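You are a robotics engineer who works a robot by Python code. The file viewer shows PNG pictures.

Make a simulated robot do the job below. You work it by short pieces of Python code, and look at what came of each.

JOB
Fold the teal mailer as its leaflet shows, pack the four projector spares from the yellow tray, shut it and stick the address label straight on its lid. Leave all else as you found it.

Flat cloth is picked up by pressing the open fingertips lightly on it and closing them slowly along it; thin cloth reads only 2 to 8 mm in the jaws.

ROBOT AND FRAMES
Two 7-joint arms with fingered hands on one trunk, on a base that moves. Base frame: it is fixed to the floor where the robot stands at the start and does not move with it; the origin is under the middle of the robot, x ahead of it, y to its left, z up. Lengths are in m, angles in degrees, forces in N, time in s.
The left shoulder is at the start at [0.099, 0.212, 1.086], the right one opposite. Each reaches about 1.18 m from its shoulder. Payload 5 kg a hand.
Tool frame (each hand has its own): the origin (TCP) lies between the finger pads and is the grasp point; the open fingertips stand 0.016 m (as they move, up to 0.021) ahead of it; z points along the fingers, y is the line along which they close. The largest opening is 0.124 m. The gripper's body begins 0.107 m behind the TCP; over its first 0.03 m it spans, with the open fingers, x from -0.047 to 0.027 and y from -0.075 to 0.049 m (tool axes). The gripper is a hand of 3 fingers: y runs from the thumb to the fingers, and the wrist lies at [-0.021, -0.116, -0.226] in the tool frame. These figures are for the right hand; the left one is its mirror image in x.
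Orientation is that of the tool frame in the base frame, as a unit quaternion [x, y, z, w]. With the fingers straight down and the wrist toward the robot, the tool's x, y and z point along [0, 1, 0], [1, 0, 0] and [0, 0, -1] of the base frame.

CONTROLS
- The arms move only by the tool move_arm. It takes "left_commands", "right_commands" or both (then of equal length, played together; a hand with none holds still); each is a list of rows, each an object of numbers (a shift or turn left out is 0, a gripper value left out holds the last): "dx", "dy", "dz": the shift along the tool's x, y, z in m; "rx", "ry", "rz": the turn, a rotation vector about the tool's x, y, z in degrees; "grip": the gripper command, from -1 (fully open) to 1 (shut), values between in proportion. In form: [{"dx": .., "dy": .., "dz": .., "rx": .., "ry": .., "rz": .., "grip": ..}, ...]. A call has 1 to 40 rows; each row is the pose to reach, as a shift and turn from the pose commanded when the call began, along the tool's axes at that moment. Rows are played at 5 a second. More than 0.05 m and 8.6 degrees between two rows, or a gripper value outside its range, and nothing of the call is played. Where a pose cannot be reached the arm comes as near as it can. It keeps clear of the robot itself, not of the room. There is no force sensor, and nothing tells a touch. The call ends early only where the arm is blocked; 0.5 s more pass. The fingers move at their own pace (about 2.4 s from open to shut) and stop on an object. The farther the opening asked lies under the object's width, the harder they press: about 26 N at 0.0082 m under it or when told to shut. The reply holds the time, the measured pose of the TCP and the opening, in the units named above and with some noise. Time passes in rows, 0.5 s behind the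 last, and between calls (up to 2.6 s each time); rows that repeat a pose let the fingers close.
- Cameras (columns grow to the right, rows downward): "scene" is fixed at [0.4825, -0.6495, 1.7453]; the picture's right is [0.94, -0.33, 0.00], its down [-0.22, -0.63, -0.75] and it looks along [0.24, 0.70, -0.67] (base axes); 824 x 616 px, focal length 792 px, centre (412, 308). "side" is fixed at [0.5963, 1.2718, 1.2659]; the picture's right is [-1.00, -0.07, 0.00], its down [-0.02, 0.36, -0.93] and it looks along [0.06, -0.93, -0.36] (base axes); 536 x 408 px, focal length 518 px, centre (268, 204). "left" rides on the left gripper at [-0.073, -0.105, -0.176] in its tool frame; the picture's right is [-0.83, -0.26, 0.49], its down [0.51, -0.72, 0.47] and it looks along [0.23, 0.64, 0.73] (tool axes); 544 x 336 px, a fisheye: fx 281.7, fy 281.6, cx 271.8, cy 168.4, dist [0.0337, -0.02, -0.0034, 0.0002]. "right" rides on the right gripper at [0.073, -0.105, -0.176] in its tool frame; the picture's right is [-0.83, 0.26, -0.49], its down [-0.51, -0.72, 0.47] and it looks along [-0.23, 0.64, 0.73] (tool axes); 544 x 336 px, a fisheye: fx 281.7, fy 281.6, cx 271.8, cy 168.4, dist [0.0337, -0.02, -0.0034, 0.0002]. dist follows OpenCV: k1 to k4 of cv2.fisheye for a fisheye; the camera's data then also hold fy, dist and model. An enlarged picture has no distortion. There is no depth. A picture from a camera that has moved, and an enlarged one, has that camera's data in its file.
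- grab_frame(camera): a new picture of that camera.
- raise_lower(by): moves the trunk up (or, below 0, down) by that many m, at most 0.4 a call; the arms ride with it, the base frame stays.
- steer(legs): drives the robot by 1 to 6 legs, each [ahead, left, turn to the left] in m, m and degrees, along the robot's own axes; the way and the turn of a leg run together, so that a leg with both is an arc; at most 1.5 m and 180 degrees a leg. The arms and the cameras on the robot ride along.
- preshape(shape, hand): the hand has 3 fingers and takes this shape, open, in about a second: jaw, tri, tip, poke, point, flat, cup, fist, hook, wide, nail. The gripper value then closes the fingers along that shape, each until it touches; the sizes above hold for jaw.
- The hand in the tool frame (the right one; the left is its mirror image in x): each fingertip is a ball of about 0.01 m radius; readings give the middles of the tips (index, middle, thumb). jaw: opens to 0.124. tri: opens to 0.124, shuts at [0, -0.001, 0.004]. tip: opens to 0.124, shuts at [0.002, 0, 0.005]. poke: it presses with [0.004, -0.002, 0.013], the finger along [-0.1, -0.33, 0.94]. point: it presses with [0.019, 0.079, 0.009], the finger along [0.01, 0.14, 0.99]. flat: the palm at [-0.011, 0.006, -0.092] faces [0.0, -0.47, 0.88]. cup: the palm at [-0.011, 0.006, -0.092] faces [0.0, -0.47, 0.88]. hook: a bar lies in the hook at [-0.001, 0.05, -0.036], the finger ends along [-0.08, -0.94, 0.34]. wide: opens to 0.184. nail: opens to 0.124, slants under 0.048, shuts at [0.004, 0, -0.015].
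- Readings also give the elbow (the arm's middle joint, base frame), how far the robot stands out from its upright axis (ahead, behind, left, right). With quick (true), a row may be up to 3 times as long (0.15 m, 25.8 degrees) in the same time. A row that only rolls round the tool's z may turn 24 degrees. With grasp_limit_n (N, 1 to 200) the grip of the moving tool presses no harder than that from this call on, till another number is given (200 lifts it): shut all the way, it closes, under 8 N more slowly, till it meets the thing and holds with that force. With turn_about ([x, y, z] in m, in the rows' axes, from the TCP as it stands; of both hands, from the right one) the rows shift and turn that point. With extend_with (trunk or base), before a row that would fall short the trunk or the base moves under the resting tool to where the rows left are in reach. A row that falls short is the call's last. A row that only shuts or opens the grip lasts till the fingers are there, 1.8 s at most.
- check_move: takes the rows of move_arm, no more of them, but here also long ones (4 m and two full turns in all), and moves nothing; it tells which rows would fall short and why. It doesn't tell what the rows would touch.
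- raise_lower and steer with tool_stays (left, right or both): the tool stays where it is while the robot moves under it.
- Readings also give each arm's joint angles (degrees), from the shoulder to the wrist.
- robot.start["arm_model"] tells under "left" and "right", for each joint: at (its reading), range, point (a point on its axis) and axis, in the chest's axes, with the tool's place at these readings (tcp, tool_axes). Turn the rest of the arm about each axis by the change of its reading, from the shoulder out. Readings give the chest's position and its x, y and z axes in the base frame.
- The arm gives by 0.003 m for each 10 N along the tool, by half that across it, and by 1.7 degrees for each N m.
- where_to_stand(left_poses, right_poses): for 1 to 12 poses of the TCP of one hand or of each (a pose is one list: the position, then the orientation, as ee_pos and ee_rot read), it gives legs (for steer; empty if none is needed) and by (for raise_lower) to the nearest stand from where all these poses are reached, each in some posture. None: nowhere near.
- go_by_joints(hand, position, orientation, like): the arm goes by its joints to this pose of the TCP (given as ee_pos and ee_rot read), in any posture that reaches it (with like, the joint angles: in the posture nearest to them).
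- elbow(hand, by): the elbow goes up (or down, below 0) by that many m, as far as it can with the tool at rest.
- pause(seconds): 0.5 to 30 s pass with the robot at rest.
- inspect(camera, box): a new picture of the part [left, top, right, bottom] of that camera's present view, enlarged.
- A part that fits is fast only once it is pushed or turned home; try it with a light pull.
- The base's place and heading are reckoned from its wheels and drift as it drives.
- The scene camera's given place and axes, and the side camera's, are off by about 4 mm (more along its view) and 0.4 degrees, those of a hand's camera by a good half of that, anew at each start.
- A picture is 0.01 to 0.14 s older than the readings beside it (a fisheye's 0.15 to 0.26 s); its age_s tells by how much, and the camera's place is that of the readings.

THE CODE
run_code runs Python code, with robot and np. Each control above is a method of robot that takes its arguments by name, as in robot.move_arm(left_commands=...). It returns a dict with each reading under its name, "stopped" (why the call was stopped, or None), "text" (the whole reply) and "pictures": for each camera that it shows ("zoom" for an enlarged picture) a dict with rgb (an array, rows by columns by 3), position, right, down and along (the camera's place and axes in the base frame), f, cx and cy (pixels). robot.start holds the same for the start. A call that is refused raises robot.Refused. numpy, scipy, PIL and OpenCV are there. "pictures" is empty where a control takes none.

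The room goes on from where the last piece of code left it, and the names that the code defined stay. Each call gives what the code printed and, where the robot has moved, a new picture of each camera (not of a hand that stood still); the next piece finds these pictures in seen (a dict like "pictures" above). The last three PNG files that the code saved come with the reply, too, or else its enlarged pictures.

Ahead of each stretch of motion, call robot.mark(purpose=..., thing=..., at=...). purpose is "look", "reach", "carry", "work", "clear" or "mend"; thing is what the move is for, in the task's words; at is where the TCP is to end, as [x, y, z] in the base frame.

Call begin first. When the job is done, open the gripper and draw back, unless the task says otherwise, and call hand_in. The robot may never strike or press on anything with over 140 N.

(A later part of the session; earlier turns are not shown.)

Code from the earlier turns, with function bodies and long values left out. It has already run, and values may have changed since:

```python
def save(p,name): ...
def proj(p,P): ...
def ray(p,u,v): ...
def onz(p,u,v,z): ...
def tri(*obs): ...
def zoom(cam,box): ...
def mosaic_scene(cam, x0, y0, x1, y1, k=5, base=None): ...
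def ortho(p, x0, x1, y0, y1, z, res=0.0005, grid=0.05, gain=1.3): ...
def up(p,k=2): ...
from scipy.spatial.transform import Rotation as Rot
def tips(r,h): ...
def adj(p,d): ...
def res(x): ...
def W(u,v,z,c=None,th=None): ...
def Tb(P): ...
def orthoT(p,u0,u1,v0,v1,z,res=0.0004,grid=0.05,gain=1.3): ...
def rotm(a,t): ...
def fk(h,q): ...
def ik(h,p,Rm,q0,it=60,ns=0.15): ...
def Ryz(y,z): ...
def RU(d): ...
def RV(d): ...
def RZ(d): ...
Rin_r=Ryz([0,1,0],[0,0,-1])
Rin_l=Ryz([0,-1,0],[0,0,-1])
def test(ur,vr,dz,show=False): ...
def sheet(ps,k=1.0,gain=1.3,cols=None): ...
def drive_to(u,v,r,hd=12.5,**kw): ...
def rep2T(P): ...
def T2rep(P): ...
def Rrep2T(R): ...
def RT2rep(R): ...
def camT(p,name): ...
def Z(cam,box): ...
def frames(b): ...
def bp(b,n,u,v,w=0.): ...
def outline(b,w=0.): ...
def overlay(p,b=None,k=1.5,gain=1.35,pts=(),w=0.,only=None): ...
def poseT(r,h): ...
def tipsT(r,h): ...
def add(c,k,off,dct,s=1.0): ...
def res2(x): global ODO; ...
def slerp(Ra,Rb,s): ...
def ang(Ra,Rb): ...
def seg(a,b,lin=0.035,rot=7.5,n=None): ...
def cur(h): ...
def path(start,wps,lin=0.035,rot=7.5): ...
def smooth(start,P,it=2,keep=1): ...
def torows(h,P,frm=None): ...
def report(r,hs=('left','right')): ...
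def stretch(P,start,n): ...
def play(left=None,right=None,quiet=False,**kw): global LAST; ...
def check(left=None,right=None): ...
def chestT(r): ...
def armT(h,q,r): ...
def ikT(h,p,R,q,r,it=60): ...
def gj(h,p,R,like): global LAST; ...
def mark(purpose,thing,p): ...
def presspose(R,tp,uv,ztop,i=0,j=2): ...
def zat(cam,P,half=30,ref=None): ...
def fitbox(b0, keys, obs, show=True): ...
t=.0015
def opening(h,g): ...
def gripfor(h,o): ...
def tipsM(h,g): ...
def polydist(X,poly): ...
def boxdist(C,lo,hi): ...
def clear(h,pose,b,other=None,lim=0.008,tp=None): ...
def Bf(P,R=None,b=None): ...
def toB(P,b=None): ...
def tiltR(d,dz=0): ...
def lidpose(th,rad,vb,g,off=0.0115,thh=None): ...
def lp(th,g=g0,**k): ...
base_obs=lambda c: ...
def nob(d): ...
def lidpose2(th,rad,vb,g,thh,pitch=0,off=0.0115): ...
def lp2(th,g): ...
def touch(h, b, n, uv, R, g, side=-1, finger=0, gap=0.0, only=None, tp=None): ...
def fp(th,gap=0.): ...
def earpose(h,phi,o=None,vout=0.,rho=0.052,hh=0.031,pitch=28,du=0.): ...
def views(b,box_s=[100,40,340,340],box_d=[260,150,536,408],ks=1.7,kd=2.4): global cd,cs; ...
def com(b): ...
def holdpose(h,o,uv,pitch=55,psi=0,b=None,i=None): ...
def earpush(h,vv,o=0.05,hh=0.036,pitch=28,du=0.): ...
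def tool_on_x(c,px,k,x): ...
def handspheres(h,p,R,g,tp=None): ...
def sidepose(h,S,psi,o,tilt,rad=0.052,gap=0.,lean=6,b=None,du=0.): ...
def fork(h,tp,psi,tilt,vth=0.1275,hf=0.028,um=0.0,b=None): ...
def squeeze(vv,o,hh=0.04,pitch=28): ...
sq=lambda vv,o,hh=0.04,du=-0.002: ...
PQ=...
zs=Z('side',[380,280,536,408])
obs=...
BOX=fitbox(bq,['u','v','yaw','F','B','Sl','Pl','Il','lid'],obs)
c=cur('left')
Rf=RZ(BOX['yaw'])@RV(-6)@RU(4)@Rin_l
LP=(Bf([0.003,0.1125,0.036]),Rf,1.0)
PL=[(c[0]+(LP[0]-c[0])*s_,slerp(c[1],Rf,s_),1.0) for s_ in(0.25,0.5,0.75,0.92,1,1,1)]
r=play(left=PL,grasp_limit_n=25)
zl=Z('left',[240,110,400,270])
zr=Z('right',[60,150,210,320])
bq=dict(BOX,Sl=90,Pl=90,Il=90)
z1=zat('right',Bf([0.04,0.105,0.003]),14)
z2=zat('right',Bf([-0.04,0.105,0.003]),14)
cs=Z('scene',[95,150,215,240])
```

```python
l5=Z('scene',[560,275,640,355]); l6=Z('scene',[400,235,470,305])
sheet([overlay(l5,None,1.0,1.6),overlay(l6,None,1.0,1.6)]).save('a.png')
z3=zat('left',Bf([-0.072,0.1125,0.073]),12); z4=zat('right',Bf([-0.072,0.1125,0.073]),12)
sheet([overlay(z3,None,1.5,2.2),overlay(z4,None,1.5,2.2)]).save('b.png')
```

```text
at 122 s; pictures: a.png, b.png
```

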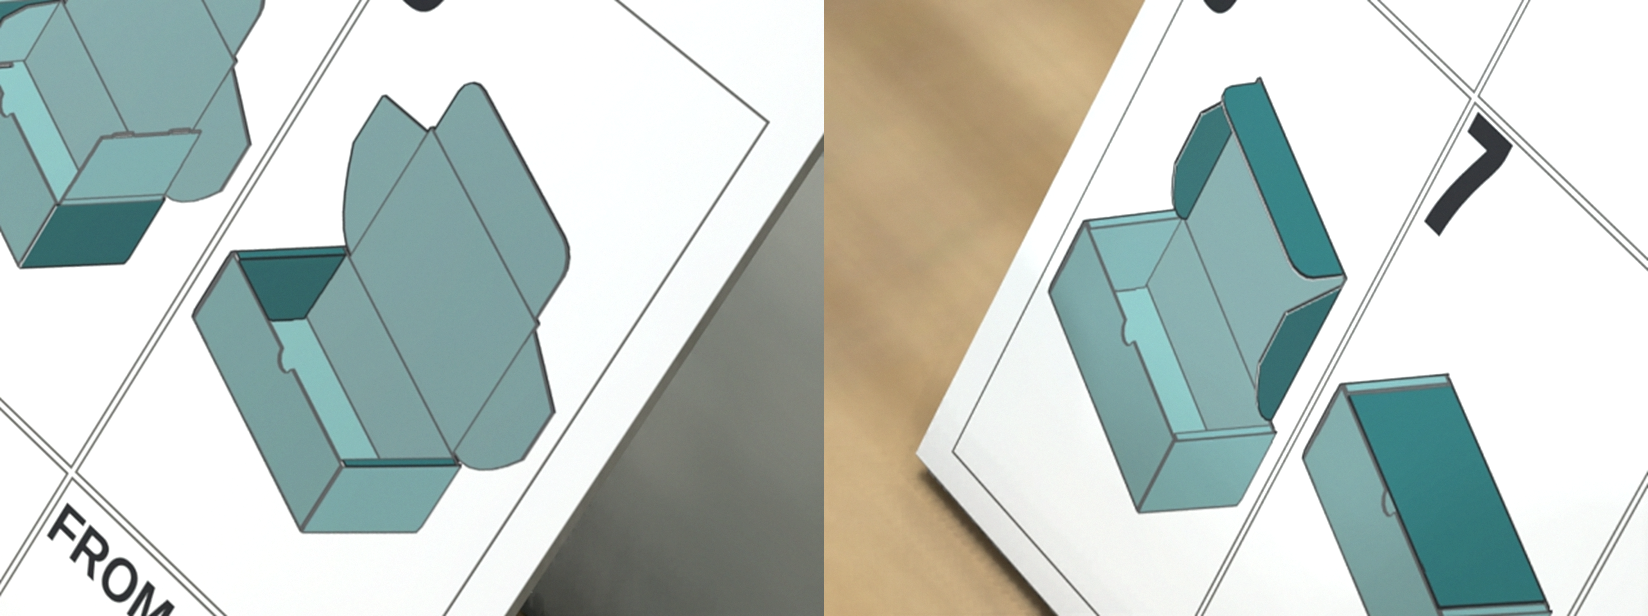

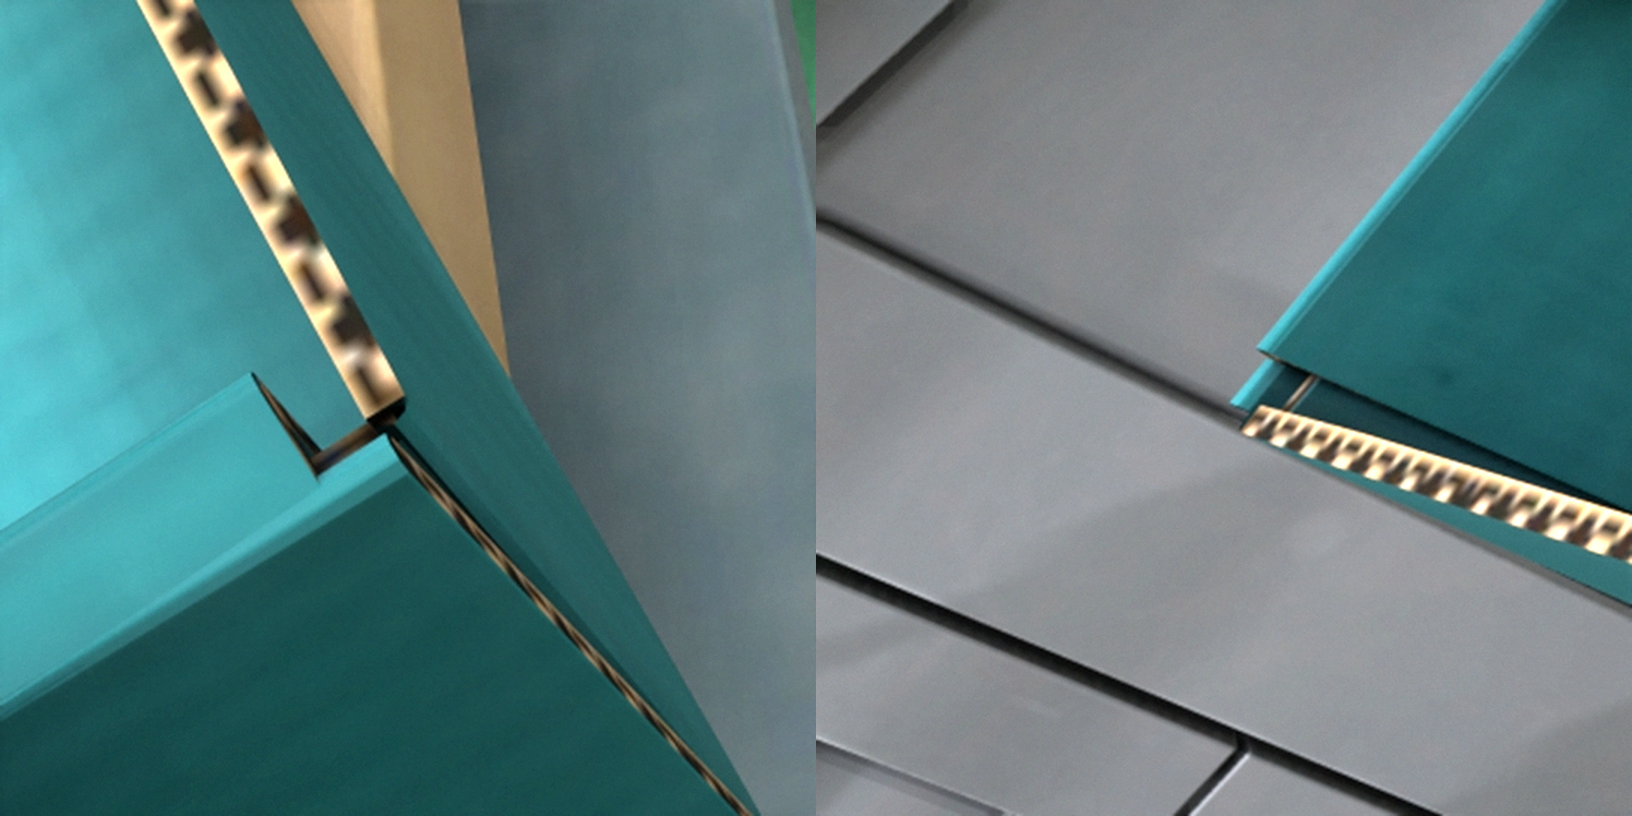

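```python
cd=Z('side',[380,250,536,408]); cs=Z('scene',[80,40,330,310])
obs=[(z3,1.5,'F',(-0.147,0.113),(385,408)),(z3,1.5,'Sl',(-0.0755,0.189),(385,440)),(z3,1.5,'Il',(-0.0713,0.195),(268,398)),
(z4,1.5,'F',(-0.147,0.113),(434,418)),(z4,1.5,'Il',(-0.0713,0.195),(455,356)),(z4,1.5,'Sl',(-0.0755,0.189),(424,402)),
(z1,1.5,'base',(0.0535,0.107,t),(527,309)),(z1,1.5,'base',(0.0255,0.107,t),(390,517)),(z2,1.5,'base',(-0.0255,0.107,t),(546,241)),(z2,1.5,'base',(-0.0535,0.107,t),(369,516)),
(z1,1.5,'Il',(0.0682,0.2662,-t),(571,181)),(z1,1.5,'Il',(0.053,0.2662,-t),(499,295)),(z1,1.5,'Il',(0.026,0.2662,-t),(369,493)),(z2,1.5,'Il',(-0.026,0.2662,-t),(511,234)),(z2,1.5,'Il',(-0.053,0.2662,-t),(339,490)),
(zr,1.6,'F',(-0.147,-0.113),(835,683))]
b3=fitbox(dict(BOX,Sl=90,Pl=70,Il=110),['u','v','yaw','F','Sl','Pl','Il'],obs)
overlay(cs,b3,1.3,1.6).save('a.png'); overlay(cd,b3,1.6,2).save('b.png')
def boxmove(b0,b1,n,hs=('left','right'),lift=0.):
    out={h:[] for h in hs}
    for i in range(1,n+1):
        x=i/n; s_=0.5*x+0.5*(3*x*x-2*x**3); b=dict(b0,**{k:b0[k]+(b1[k]-b0[k])*s_ for k in('u','v','yaw')})
        for h in hs:
            p,R,g=cur(h); P,Rw=Bf(toB(p,b0),RZ(b0['yaw']).T@R,b=b); out[h].append((P+[0,0,lift*min(1,np.sin(np.pi*x)*2)],Rw,g))
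    return out
bT=dict(b3,u=-0.062,v=0.13,yaw=-30)
M=boxmove(b3,bT,9); check(**M)
for S_,psi,o,tl,rad in [(0,0,.15,38,.06),(8,2,.15,38,.06),(17,4,.147,38,.06),(26,6,.141,38,.059),(35,8,.135,37,.058)]:
    ps,b=sidepose('right',S_,psi,o,tl,rad,b=dict(bT,Fr=90,Br=90)); print(S_,(ps[0]+tipsM('right',ps[2])@ps[1].T).round(3).tolist(),clear('right',ps,b,lim=0.03))
```

```text
{'u': -0.0697, 'v': 0.2244, 'yaw': 18.5169, 'F': 89.1795, 'Sl': 90.415, 'Pl': 64.7648, 'Il': 114.5239} res mm [ 0.9  0.   1.6 -0.7  1.2 -1.2  0.2 -1.  -0.4 -0.4 -0.5  0.1 -0.6 -0.5
  1.1 -2.4 -1.2  1.   0.4 -1.6 -1.1  1.9  0.  -0.2  1.2 -1.8 -0.6  0.6
  1.  -0.9  0.9  0.7]
check 9 every row is in reach
left fingertips at the last pose, as now bent (base frame): [[0.515, 0.708, 0.882], [0.537, 0.7, 0.884], [0.528, 0.728, 0.887]]
right fingertips at the last pose, as now bent (base frame): [[0.553, 0.486, 0.901], [0.55, 0.478, 0.88], [0.381, 0.515, 0.896]]
0 [[-0.2, -0.085, 0.812], [-0.179, -0.097, 0.815], [-0.251, -0.211, 0.712]] {'middle-Ir': 0, 'index-Ir': 11, 'middletip-Ir': 25, 'indextip-Ir': 28, 'middlenail-table': 17, 'middletip-table': 18, 'middle-table': 23}
8 [[-0.202, -0.088, 0.841], [-0.181, -0.1, 0.844], [-0.253, -0.215, 0.741]] {'middle-Ir': 0, 'index-Ir': 9, 'middletip-Ir': 18, 'indextip-Ir': 21, 'indexnail-Ir': 27, 'middlenail-Ir': 27, 'middlenail-table': 19, 'middletip-table': 20, 'middle-table': 26}
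17 [[-0.201, -0.087, 0.871], [-0.18, -0.099, 0.873], [-0.251, -0.211, 0.773]] {'middle-Ir': 0, 'index-Ir': 6, 'middletip-Ir': 14, 'indextip-Ir': 16, 'indexnail-Ir': 20, 'middlenail-Ir': 21, 'middlenail-table': 27, 'middletip-table': 27}
26 [[-0.197, -0.08, 0.897], [-0.176, -0.093, 0.9], [-0.245, -0.2, 0.802]] {'middle-Ir': 0, 'index-Ir': 6, 'middletip-Ir': 11, 'indextip-Ir': 13, 'indexnail-Ir': 16, 'middlenail-Ir': 16}
35 [[-0.191, -0.07, 0.921], [-0.17, -0.082, 0.923], [-0.238, -0.187, 0.832]] {'middle-Ir': 0, 'index-Ir': 5, 'middletip-Ir': 9, 'indextip-Ir': 10, 'indexnail-Ir': 12, 'middlenail-Ir': 12}
at 122 s; pictures: scene, side, a.png, b.png
```

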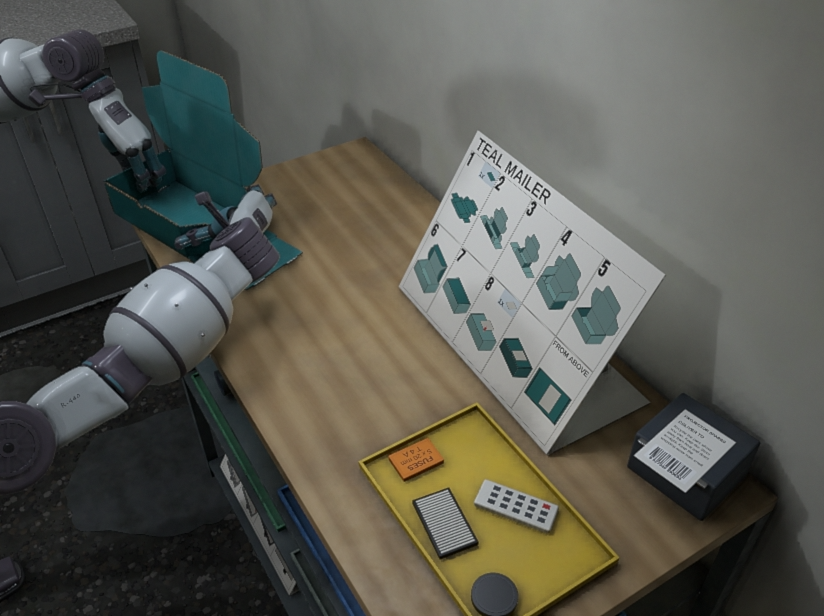

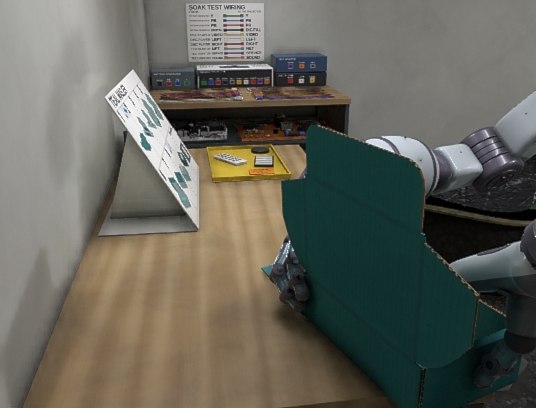

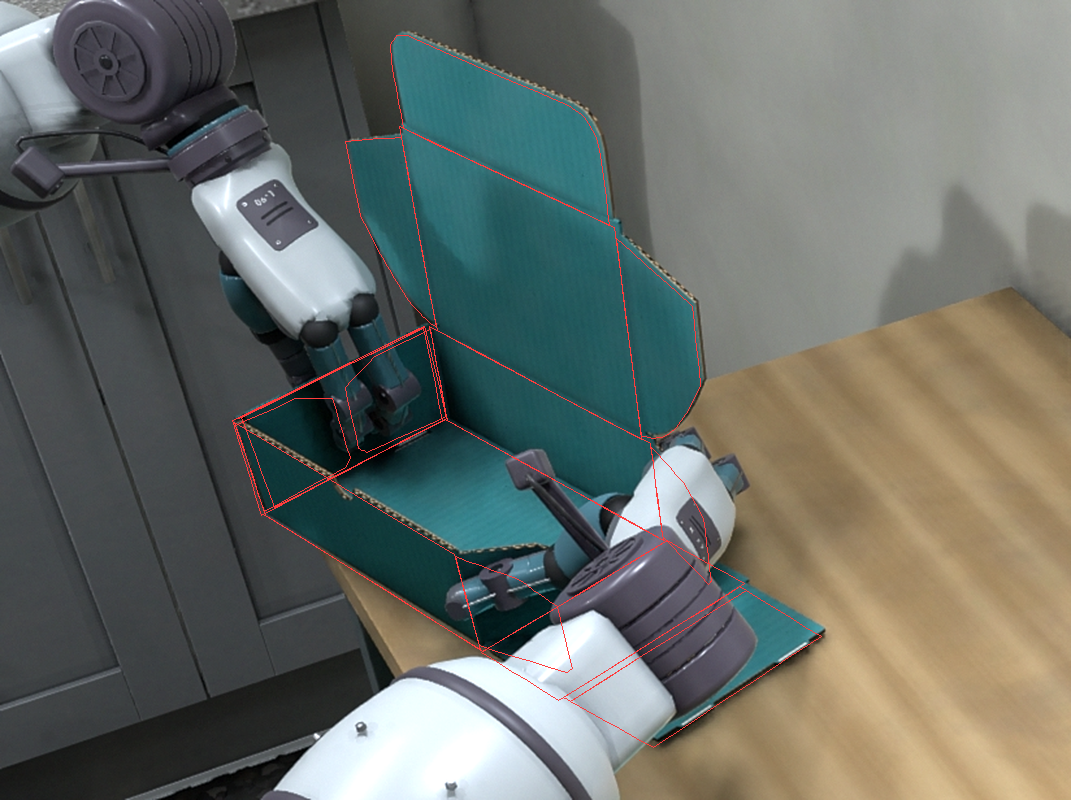

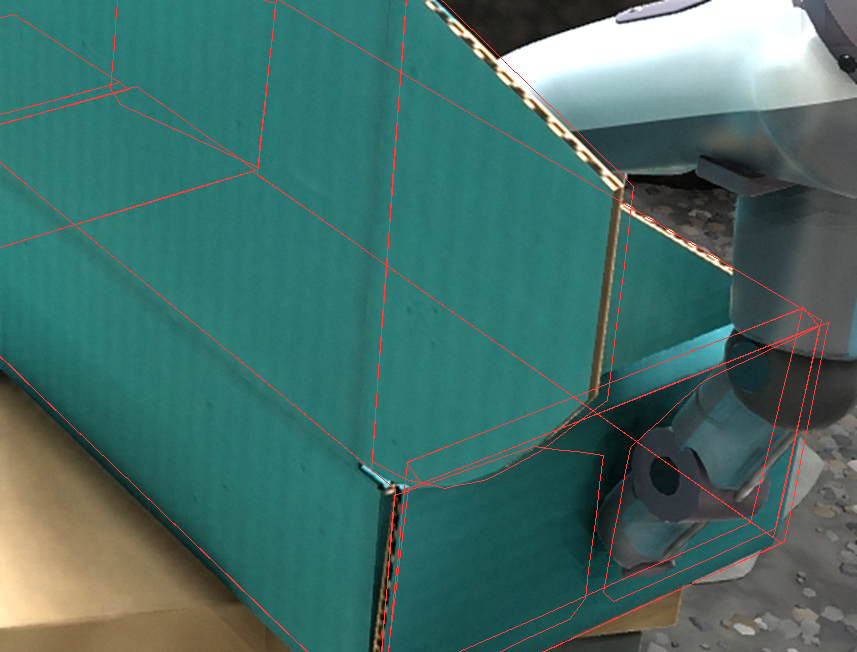

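```python
b3=dict(b3,yaw=19.0); M=boxmove(b3,bT,10)
mark('carry','teal mailer',M['left'][-1][0]); r=play(**M,quiet=True); BOX=dict(bT); report(r)
c=cur('left'); ub=RZ(BOX['yaw'])[:,0]; piv=Bf([0,0.116,0.037])
def rollabout(c,ax,ang,piv,d=(0,0,0)):
    Q=rotm(ax,np.radians(ang)); return (piv+Q@(c[0]-piv)+np.array(d),Q@c[1],c[2])
PL=[rollabout(c,ub,a,piv,(0,0,dz)) for a,dz in[(3,-0.002),(6,-0.004),(9,-0.006),(12,-0.007)]]
print((toB(PL[-1][0]+np.array(r['left_fingertips'])@PL[-1][1].T)).round(4))
mark('work','left inner flap of the teal mailer',PL[-1][0]); r=play(left=PL); print(r['left_fingertips'],toB(tipsT(r,'left')).round(4))
z1=zat('right',Bf([0.04,0.105,0.003]),14); z2=zat('right',Bf([-0.04,0.105,0.003]),14)
sheet([overlay(z1,None,1.5,2.2),overlay(z2,None,1.5,2.2)]).save('a.png')
```

```text
left at [-0.0037  0.2327  0.8912] err mm [-0.6  1.   3.7] deg [ 0.2 -0.3  0.3] w 0.0131 q [70, 24, -43, 79, 79, -95, -80]
right at [-0.106   0.0355  0.8936] err mm [-1.9 -0.9  1.4] deg [ 0.1 -0.4  0.1] w 0.1599 q [14, 23, -9, 122, 27, -42, 68]
[[-0.0081  0.1072  0.0226]
 [ 0.0155  0.1068  0.0246]
 [-0.0003  0.1285  0.0309]]
left at [-0.0043  0.2338  0.8892] err mm [-1.3  1.9  8.4] deg [-0.2 -0.2  0. ] w 0.013 q [71, 24, -48, 84, 70, -95, -76]
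right at [-0.1049  0.0356  0.892 ] err mm [-0.8 -0.7 -0.2] deg [ 0.1 -0.3  0.3] w 0.1598 q [14, 23, -9, 122, 27, -42, 68]
t 125.9 chest [-0.711  0.149  1.313]
[[-0.0084, 0.0112, 0.0029], [0.0163, 0.0112, 0.0027], [-0.0018, -0.0138, 0.0021]] [[-0.0094  0.1086  0.0309]
 [ 0.0151  0.109   0.0339]
 [-0.0041  0.1326  0.0393]]
at 126 s; pictures: scene, right, left, side, a.png
```

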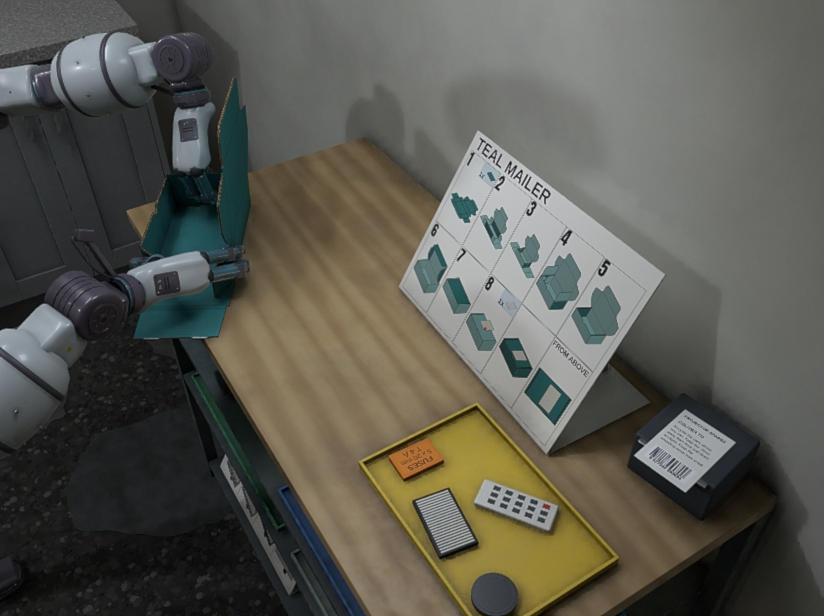

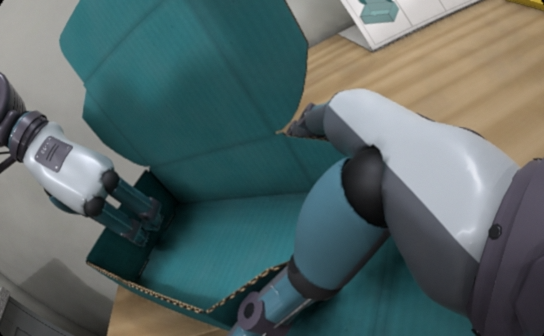

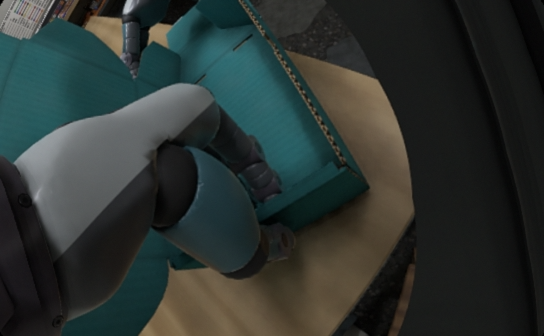

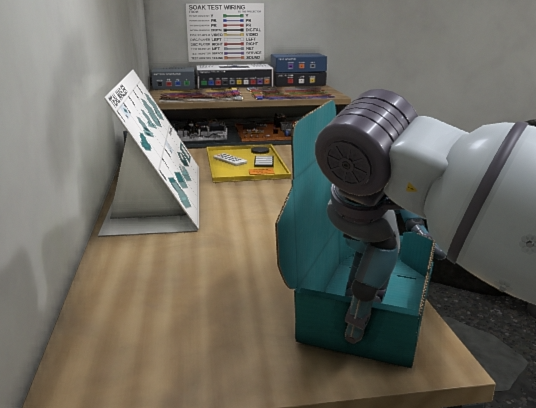

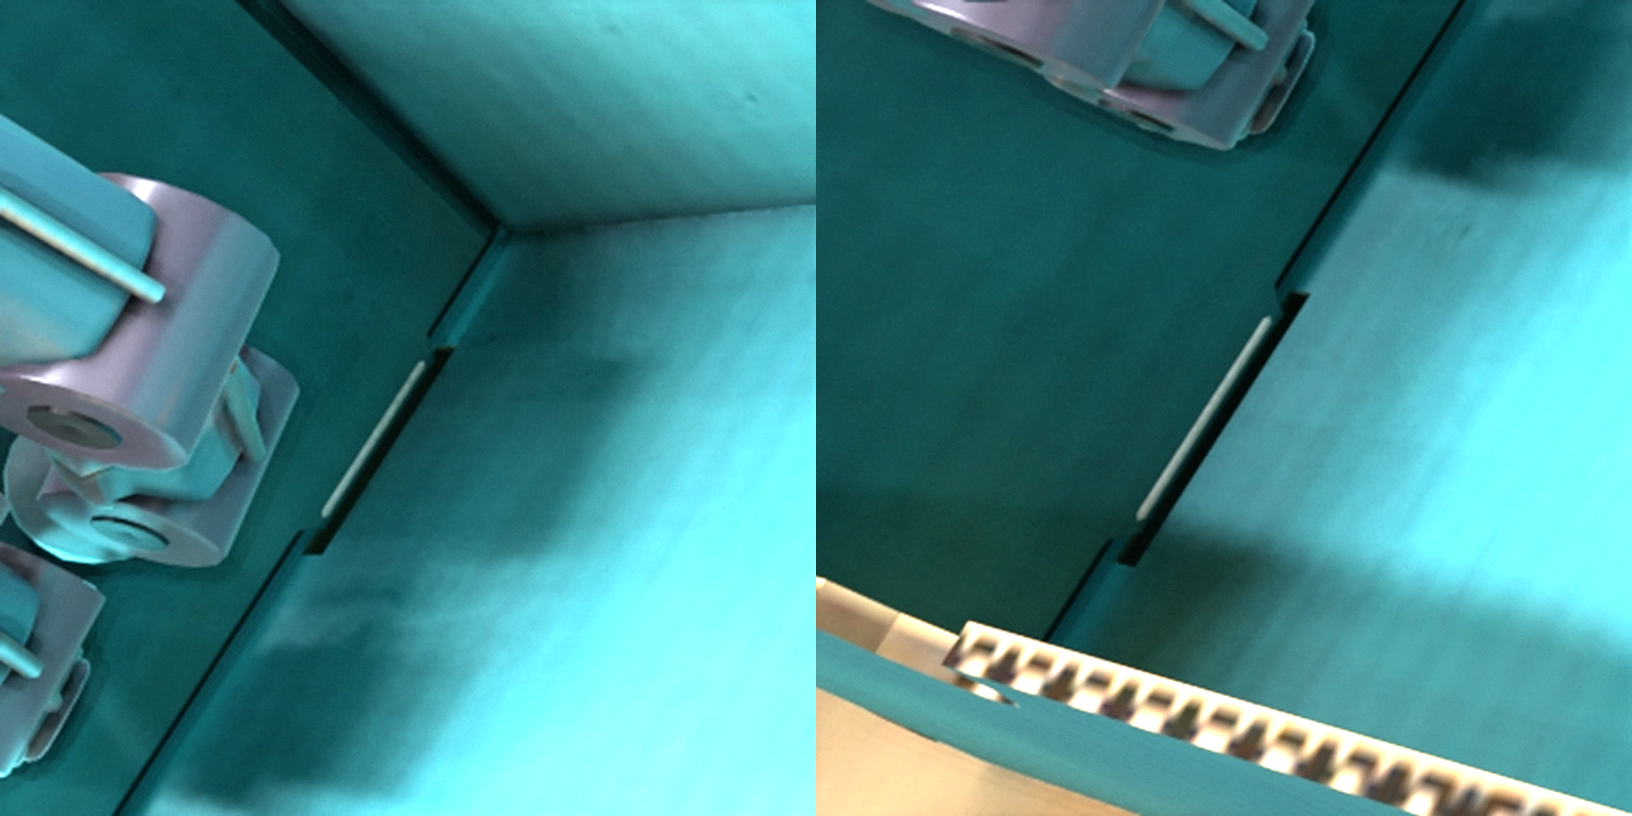

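```python
cd=Z('side',[260,220,460,390]); cs=Z('scene',[100,150,290,350]); zr=Z('right',[60,100,360,336])
sheet([overlay(cd,BOX,1.6,1.8),overlay(zr,BOX,1.6,1.8)]).save('a.png'); overlay(cs,BOX,1.6,1.8).save('b.png')
```

```text
at 126 s; pictures: a.png, b.png
```

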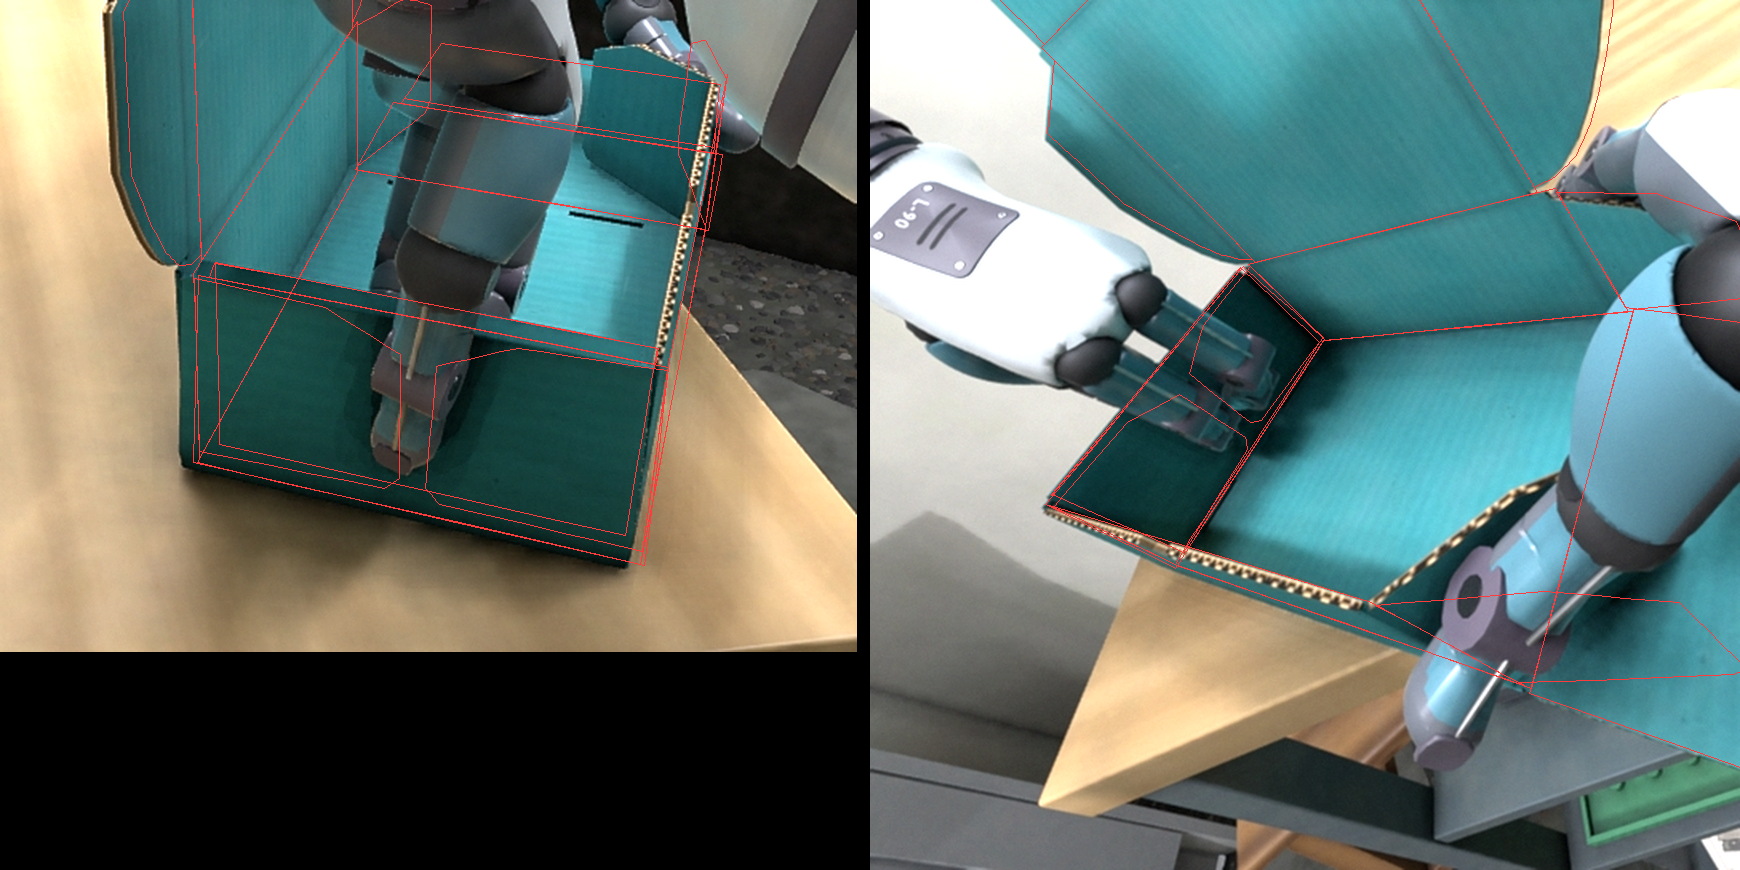

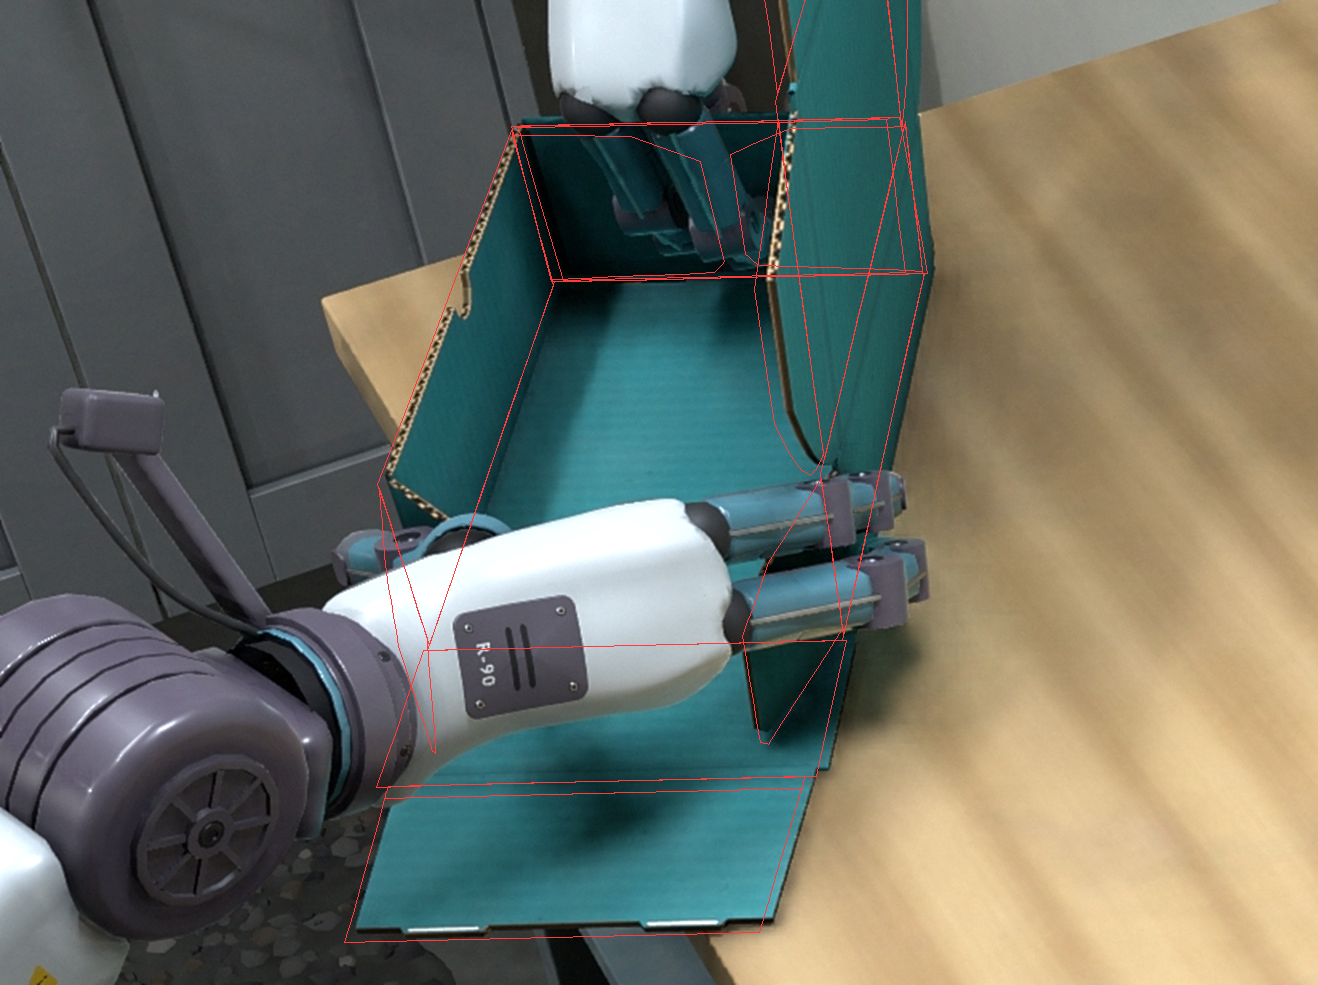

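```python
obs=[(cs,1.6,'Ir',(-0.0682,-0.2662,t),(356,925)),(cs,1.6,'Ir',(0.0682,-0.2662,t),(773,918)),(cs,1.6,'Sr',(0.0755,-0.189),(830,767)),(cs,1.6,'F',(-0.147,-0.113),(390,477)),(cs,1.6,'F',(-0.147,0.113),(517,132)),(cs,1.6,'Dr',(0.263,-0.169),(772,278)),(cs,1.6,'Dr',(0.2105,-0.169),(790,408)),(cs,1.6,'Br',(0.0822,-0.183),(754,722)),
(cd,1.6,'Sl',(0.0755,0.1155,-t),(182,464)),(cd,1.6,'Sl',(-0.0755,0.1155,-t),(627,567)),(cd,1.6,'F',(-0.147,0.113),(662,362)),(cd,1.6,'F',(-0.147,-0.113),(712,83)),(cd,1.6,'Fr',(-0.1295,-0.183),(596,50)),(cd,1.6,'Dl',(0.2105,0.169),(115,172)),
(zr,1.6,'F',(-0.147,-0.113),(500,607)),(zr,1.6,'F',(-0.147,0.113),(176,510)),(zr,1.6,'lid',(0.1495,-0.1045),(662,192))]
BOX=fitbox(BOX,['u','v','yaw','F','B','Fr','Br','lid'],obs)
print(toB(tipsT(r,'left')).round(4)); print(toB(tipsT(r,'right')).round(4))
Lp=poseT(r,'left')+(gripfor('left',0.006),)
bS=dict(BOX,Fr=90,Br=90)
def spinepose(h,o,psi,lean,tilt,uu=-0.052,dz=0.,b=None,vv=0.1105):
    # hand h presses the spine on the other side with its lowest fingertip
    b=b or BOX; s=1 if h=='left' else -1; g=gripfor(h,o)
    R=RZ(s*psi)@RV(-lean)@RU(-s*tilt)@(Rin_l if s>0 else Rin_r); w=tipsM(h,g)@R.T; i=int(w[1][2]<w[0][2])
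    p=np.array([uu,-s*vv,0.0775+0.010+dz])-w[i]; P,Rw=Bf(p,R,b=b); return (P,Rw,g),p+w,i
Rnow=cur('right')[1]; Rnext=sidepose('right',0,0,.15,38,.06,b=bS)[0][1]
ang=lambda A,B:np.degrees(np.linalg.norm(Rot.from_matrix(A@B.T).as_rotvec()))
res=[]
for o in(0.052,0.1):
 for psi in(0,15,30,45,60):
  for lean in(10,25,40):
   for tilt in(0,15,30,45):
    ps,w,i=spinepose('right',o,psi,lean,tilt,b=bS); cl=clear('right',ps,bS,Lp,lim=0.006); nm=('index','middle')[i]
    bad={k:v for k,v in cl.items() if not(k.startswith(nm+'tip'))}
    res.append((len(bad),round(ang(Rnow,ps[1])+ang(ps[1],Rnext)),o,psi,lean,tilt,nm,bad))
res.sort(key=lambda x:x[:2]); print(ang(Rnow,Rnext))
for x in res[:25]: print(x)
```

```text
{'u': -0.057, 'v': 0.1315, 'yaw': -29.792, 'F': 87.3406, 'B': 88.0685, 'Fr': 49.8717, 'Br': 21.774, 'lid': -2.2742} res mm [ 1.2  2.1  0.4  0.7 -0.   0.3 -2.   0.3 -0.8 -2.7  0.4  1.2 -0.3  2.3
 -0.7  2.7 -0.9  1.6  1.6  1.6  0.6  2.6  3.9 -2.4 -0.1 -0.7  0.4  2.3
 -1.3 -3.7  0.8 -3.6 -1.6 -3. ]
[[-0.0126  0.1049  0.0309]
 [ 0.0119  0.1052  0.0339]
 [-0.0073  0.1288  0.0393]]
[[ 0.0879 -0.0999  0.0505]
 [ 0.0869 -0.1099  0.0288]
 [-0.0863 -0.1236  0.0443]]
94.99248899334329
(3, 126, 0.1, 45, 10, 30, 'index', {'middle-OTHER': -17, 'middletip-OTHER': -9, 'middlenail-OTHER': -3})
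(3, 145, 0.1, 45, 25, 30, 'index', {'middle-OTHER': -7, 'middletip-OTHER': -5, 'middlenail-OTHER': 1})
(3, 156, 0.1, 60, 25, 30, 'index', {'middletip-OTHER': -5, 'middlenail-OTHER': -5, 'middle-OTHER': -4})
(3, 158, 0.1, 0, 40, 30, 'index', {'middlenail-OTHER': -6, 'middletip-OTHER': -5, 'middle-OTHER': -4})
(3, 158, 0.1, 0, 40, 45, 'index', {'middle-OTHER': -9, 'middlenail-OTHER': -6, 'middletip-OTHER': -5})
(3, 160, 0.052, 30, 40, 30, 'index', {'thumb-F': -10, 'middle-OTHER': -3, 'middletip-OTHER': 2})
(3, 175, 0.1, 60, 40, 45, 'index', {'middletip-OTHER': 0, 'middle-OTHER': 3, 'middlenail-OTHER': 4})
(4, 131, 0.1, 15, 25, 30, 'index', {'thumb-F': -5, 'middle-OTHER': -13, 'middlenail-OTHER': 0, 'middletip-OTHER': 1})
(4, 132, 0.052, 0, 25, 30, 'index', {'middle-OTHER': -17, 'middlenail-OTHER': -6, 'thumbtip-OTHER': -4, 'middletip-OTHER': -3})
(4, 132, 0.1, 0, 25, 30, 'index', {'middle-OTHER': -19, 'middlenail-OTHER': -7, 'middletip-OTHER': -3, 'index-OTHER': 5})
(4, 134, 0.052, 30, 25, 45, 'index', {'thumb-F': -15, 'middle-OTHER': -10, 'middletip-OTHER': -3, 'middlenail-OTHER': 5})
(4, 136, 0.052, 30, 25, 30, 'index', {'thumb-F': -12, 'thumbtip-F': 0, 'middle-OTHER': -13, 'middletip-OTHER': -3})
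(4, 155, 0.1, 15, 40, 45, 'index', {'thumb-F': -10, 'middle-OTHER': -4, 'middlenail-OTHER': -3, 'middletip-OTHER': -1})
(4, 155, 0.1, 60, 25, 45, 'index', {'thumbnail-table': 3, 'middletip-OTHER': -5, 'middlenail-OTHER': -2, 'middle-OTHER': 0})
(4, 156, 0.1, 15, 40, 30, 'index', {'thumb-F': -2, 'middle-OTHER': -2, 'middletip-OTHER': -1, 'middlenail-OTHER': 0})
(4, 157, 0.1, 30, 40, 45, 'index', {'thumb-F': -11, 'middle-OTHER': 0, 'middletip-OTHER': 2, 'middlenail-OTHER': 3})
(4, 165, 0.052, 45, 40, 45, 'index', {'thumb-F': -9, 'thumbtip-F': 3, 'middletip-OTHER': 1, 'middle-OTHER': 2})
(4, 167, 0.1, 45, 40, 30, 'index', {'thumbtip-F': 6, 'middletip-OTHER': 1, 'middle-OTHER': 1, 'middlenail-OTHER': 6})
(5, 115, 0.052, 30, 10, 45, 'index', {'thumb-F': -14, 'thumbtip-F': 1, 'middle-OTHER': -22, 'middletip-OTHER': -6, 'middlenail-OTHER': 5})
(5, 126, 0.052, 45, 10, 30, 'index', {'thumbtip-F': -3, 'thumbnail-F': 2, 'middle-OTHER': -22, 'middletip-OTHER': -9, 'middlenail-OTHER': -4})
(5, 126, 0.1, 45, 10, 45, 'index', {'thumbnail-table': -5, 'thumbtip-table': -2, 'middle-OTHER': -9, 'middletip-OTHER': -9, 'middlenail-OTHER': 0})
(5, 128, 0.052, 15, 25, 45, 'index', {'thumb-F': -6, 'middle-OTHER': -13, 'middlenail-OTHER': -1, 'middletip-OTHER': 1, 'thumbtip-OTHER': 2})
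(5, 131, 0.052, 15, 25, 30, 'index', {'thumb-F': 1, 'middle-OTHER': -14, 'middlenail-OTHER': 1, 'middletip-OTHER': 1, 'thumbtip-OTHER': 5})
(5, 136, 0.1, 30, 25, 30, 'index', {'thumbtip-F': -12, 'thumbnail-F': -1, 'thumb-F': 0, 'middle-OTHER': -10, 'middletip-OTHER': -3})
(5, 138, 0.052, 60, 10, 30, 'index', {'indexnail-Pl': 5, 'indexnail-Il': 5, 'middle-OTHER': -19, 'middletip-OTHER': -9, 'middlenail-OTHER': -7})
at 126 s; pictures: none, as the robot has not moved
```

```python
ep=lambda vv,o,hh=0.036: earpush('right',vv,o,hh,28,0.)
E=[ep(0.122,0.168,0.04),ep(0.142,0.16,0.038)]+[ep(vv,o) for vv,o in[(0.158,0.148),(0.165,0.136),(0.165,0.124),(0.164,0.112),(0.162,0.10),(0.16,0.088),(0.158,0.076),(0.156,0.064),(0.153,0.052),(0.150,0.052),(0.146,0.052),(0.141,0.052)]]
mark('work','right ears of the teal mailer',ep(0.084,0.052)[0]); r=play(right=E); print(r['right_fingertips'])
if r['right_width']<0.066:
    r=play(right=[ep(v_,0.052) for v_ in(0.131,0.119,0.107,0.097,0.089,0.084)]); print(r['right_fingertips'])
zr=Z('right',[100,60,400,336]); cs=Z('scene',[100,150,290,350])
overlay(zr,dict(BOX,Fr=137,Br=137),1.8,1.8).save('a.png'); overlay(cs,dict(BOX,Fr=137,Br=137),1.3,1.8).save('b.png')
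```

```text
left at [-0.0041  0.2337  0.8892] err mm [-1.1  1.9  8.4] deg [-0.3 -0.3 -0.2] w 0.0129 q [71, 24, -48, 84, 70, -95, -76]
right at [-0.1315  0.0037  0.8895] err mm [-1.7 -0.7 -0.1] deg [ 0.1 -0.4 -0.3] w 0.0788 q [8, 23, -5, 125, 24, -40, 70]
t 130.2 chest [-0.711  0.148  1.312]
[[0.008, 0.0596, 0.0051], [-0.0152, 0.051, 0.005], [0.0001, -0.0379, 0.0045]]
at 131 s; pictures: scene, right, side, a.png, b.png
```

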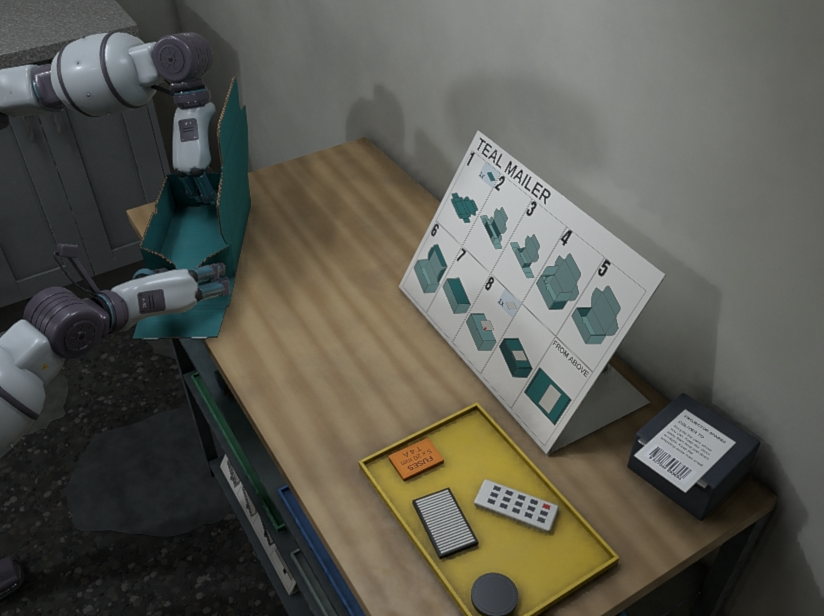

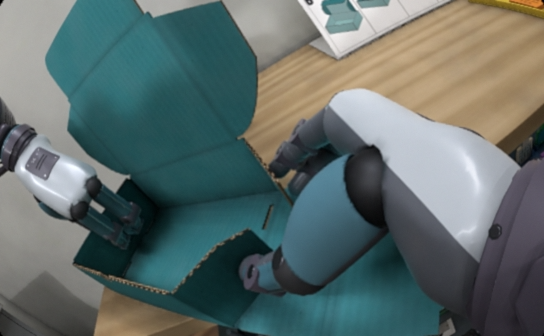

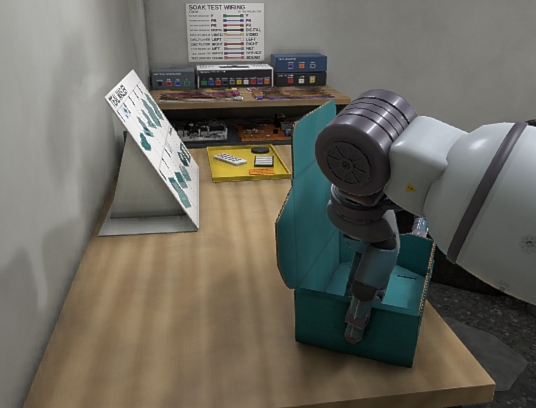

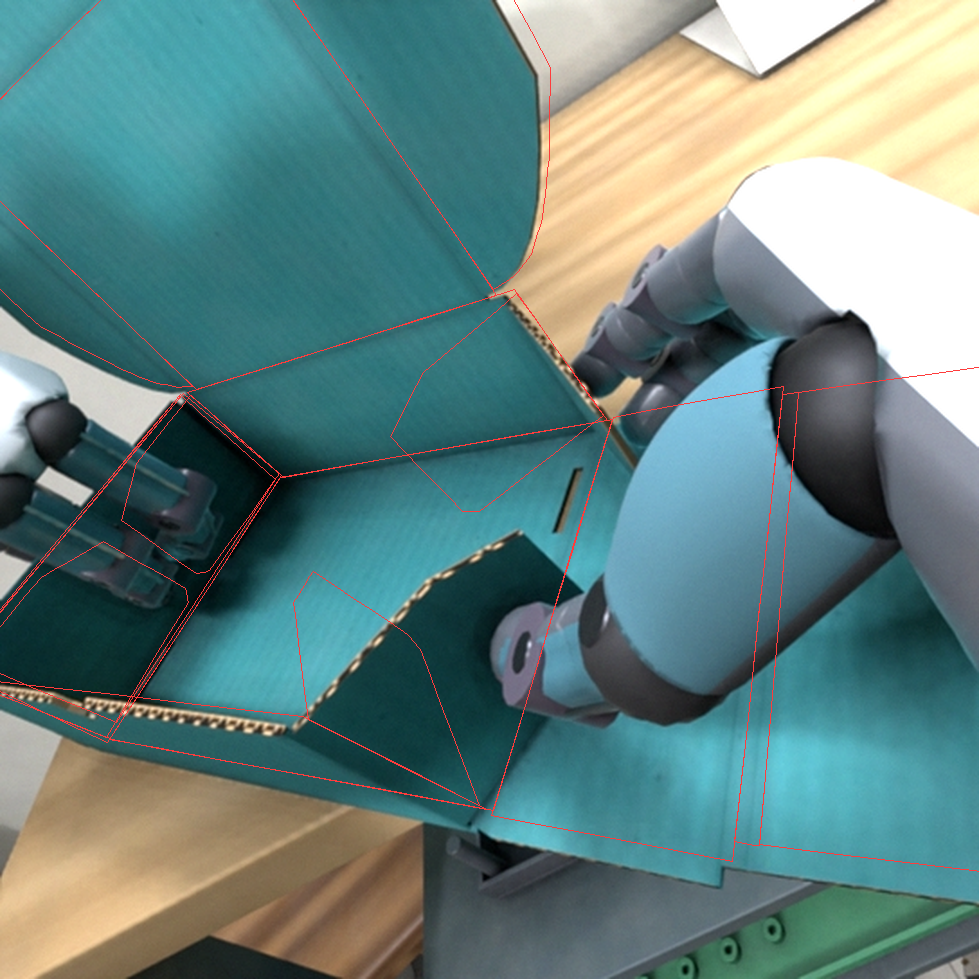

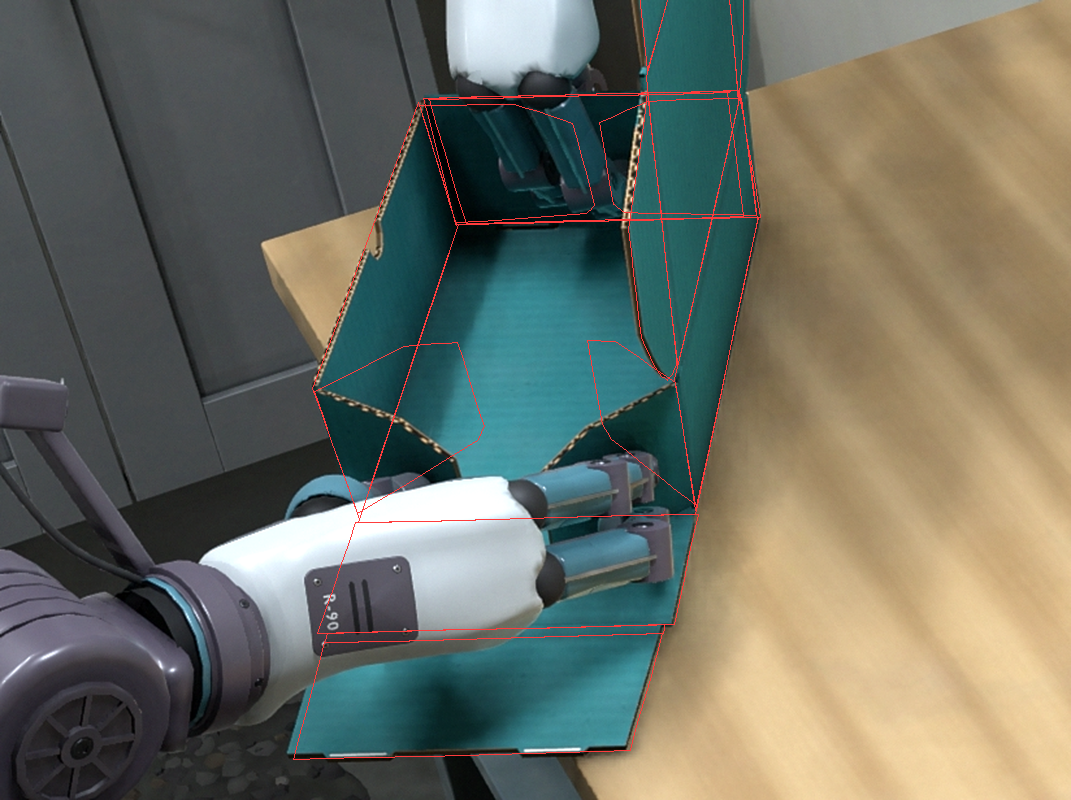

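```python
E=[ep(0.152,0.092),ep(0.157,0.05),ep(0.157,0.05),ep(0.156,0.05),ep(0.154,0.05),ep(0.150,0.05)]
r=play(right=E,quiet=True); print(r['right_fingertips'],r['right_width'])
if r['right_fingertips'][0][1]<0.043:
    r=play(right=[ep(v_,0.05) for v_ in(0.138,0.124,0.110,0.098,0.089,0.084)]); print(r['right_fingertips'])
zr=Z('right',[100,60,400,336]); cs=Z('scene',[100,150,290,350])
overlay(zr,dict(BOX,Fr=137,Br=137),1.8,1.8).save('a.png'); overlay(cs,dict(BOX,Fr=137,Br=137),1.3,1.8).save('b.png')
```

```text
[[0.0079, 0.0499, 0.0048], [-0.0148, 0.0417, 0.0053], [0.0003, -0.0312, 0.003]] 0.0604
at 133 s; pictures: scene, right, side, a.png, b.png
```

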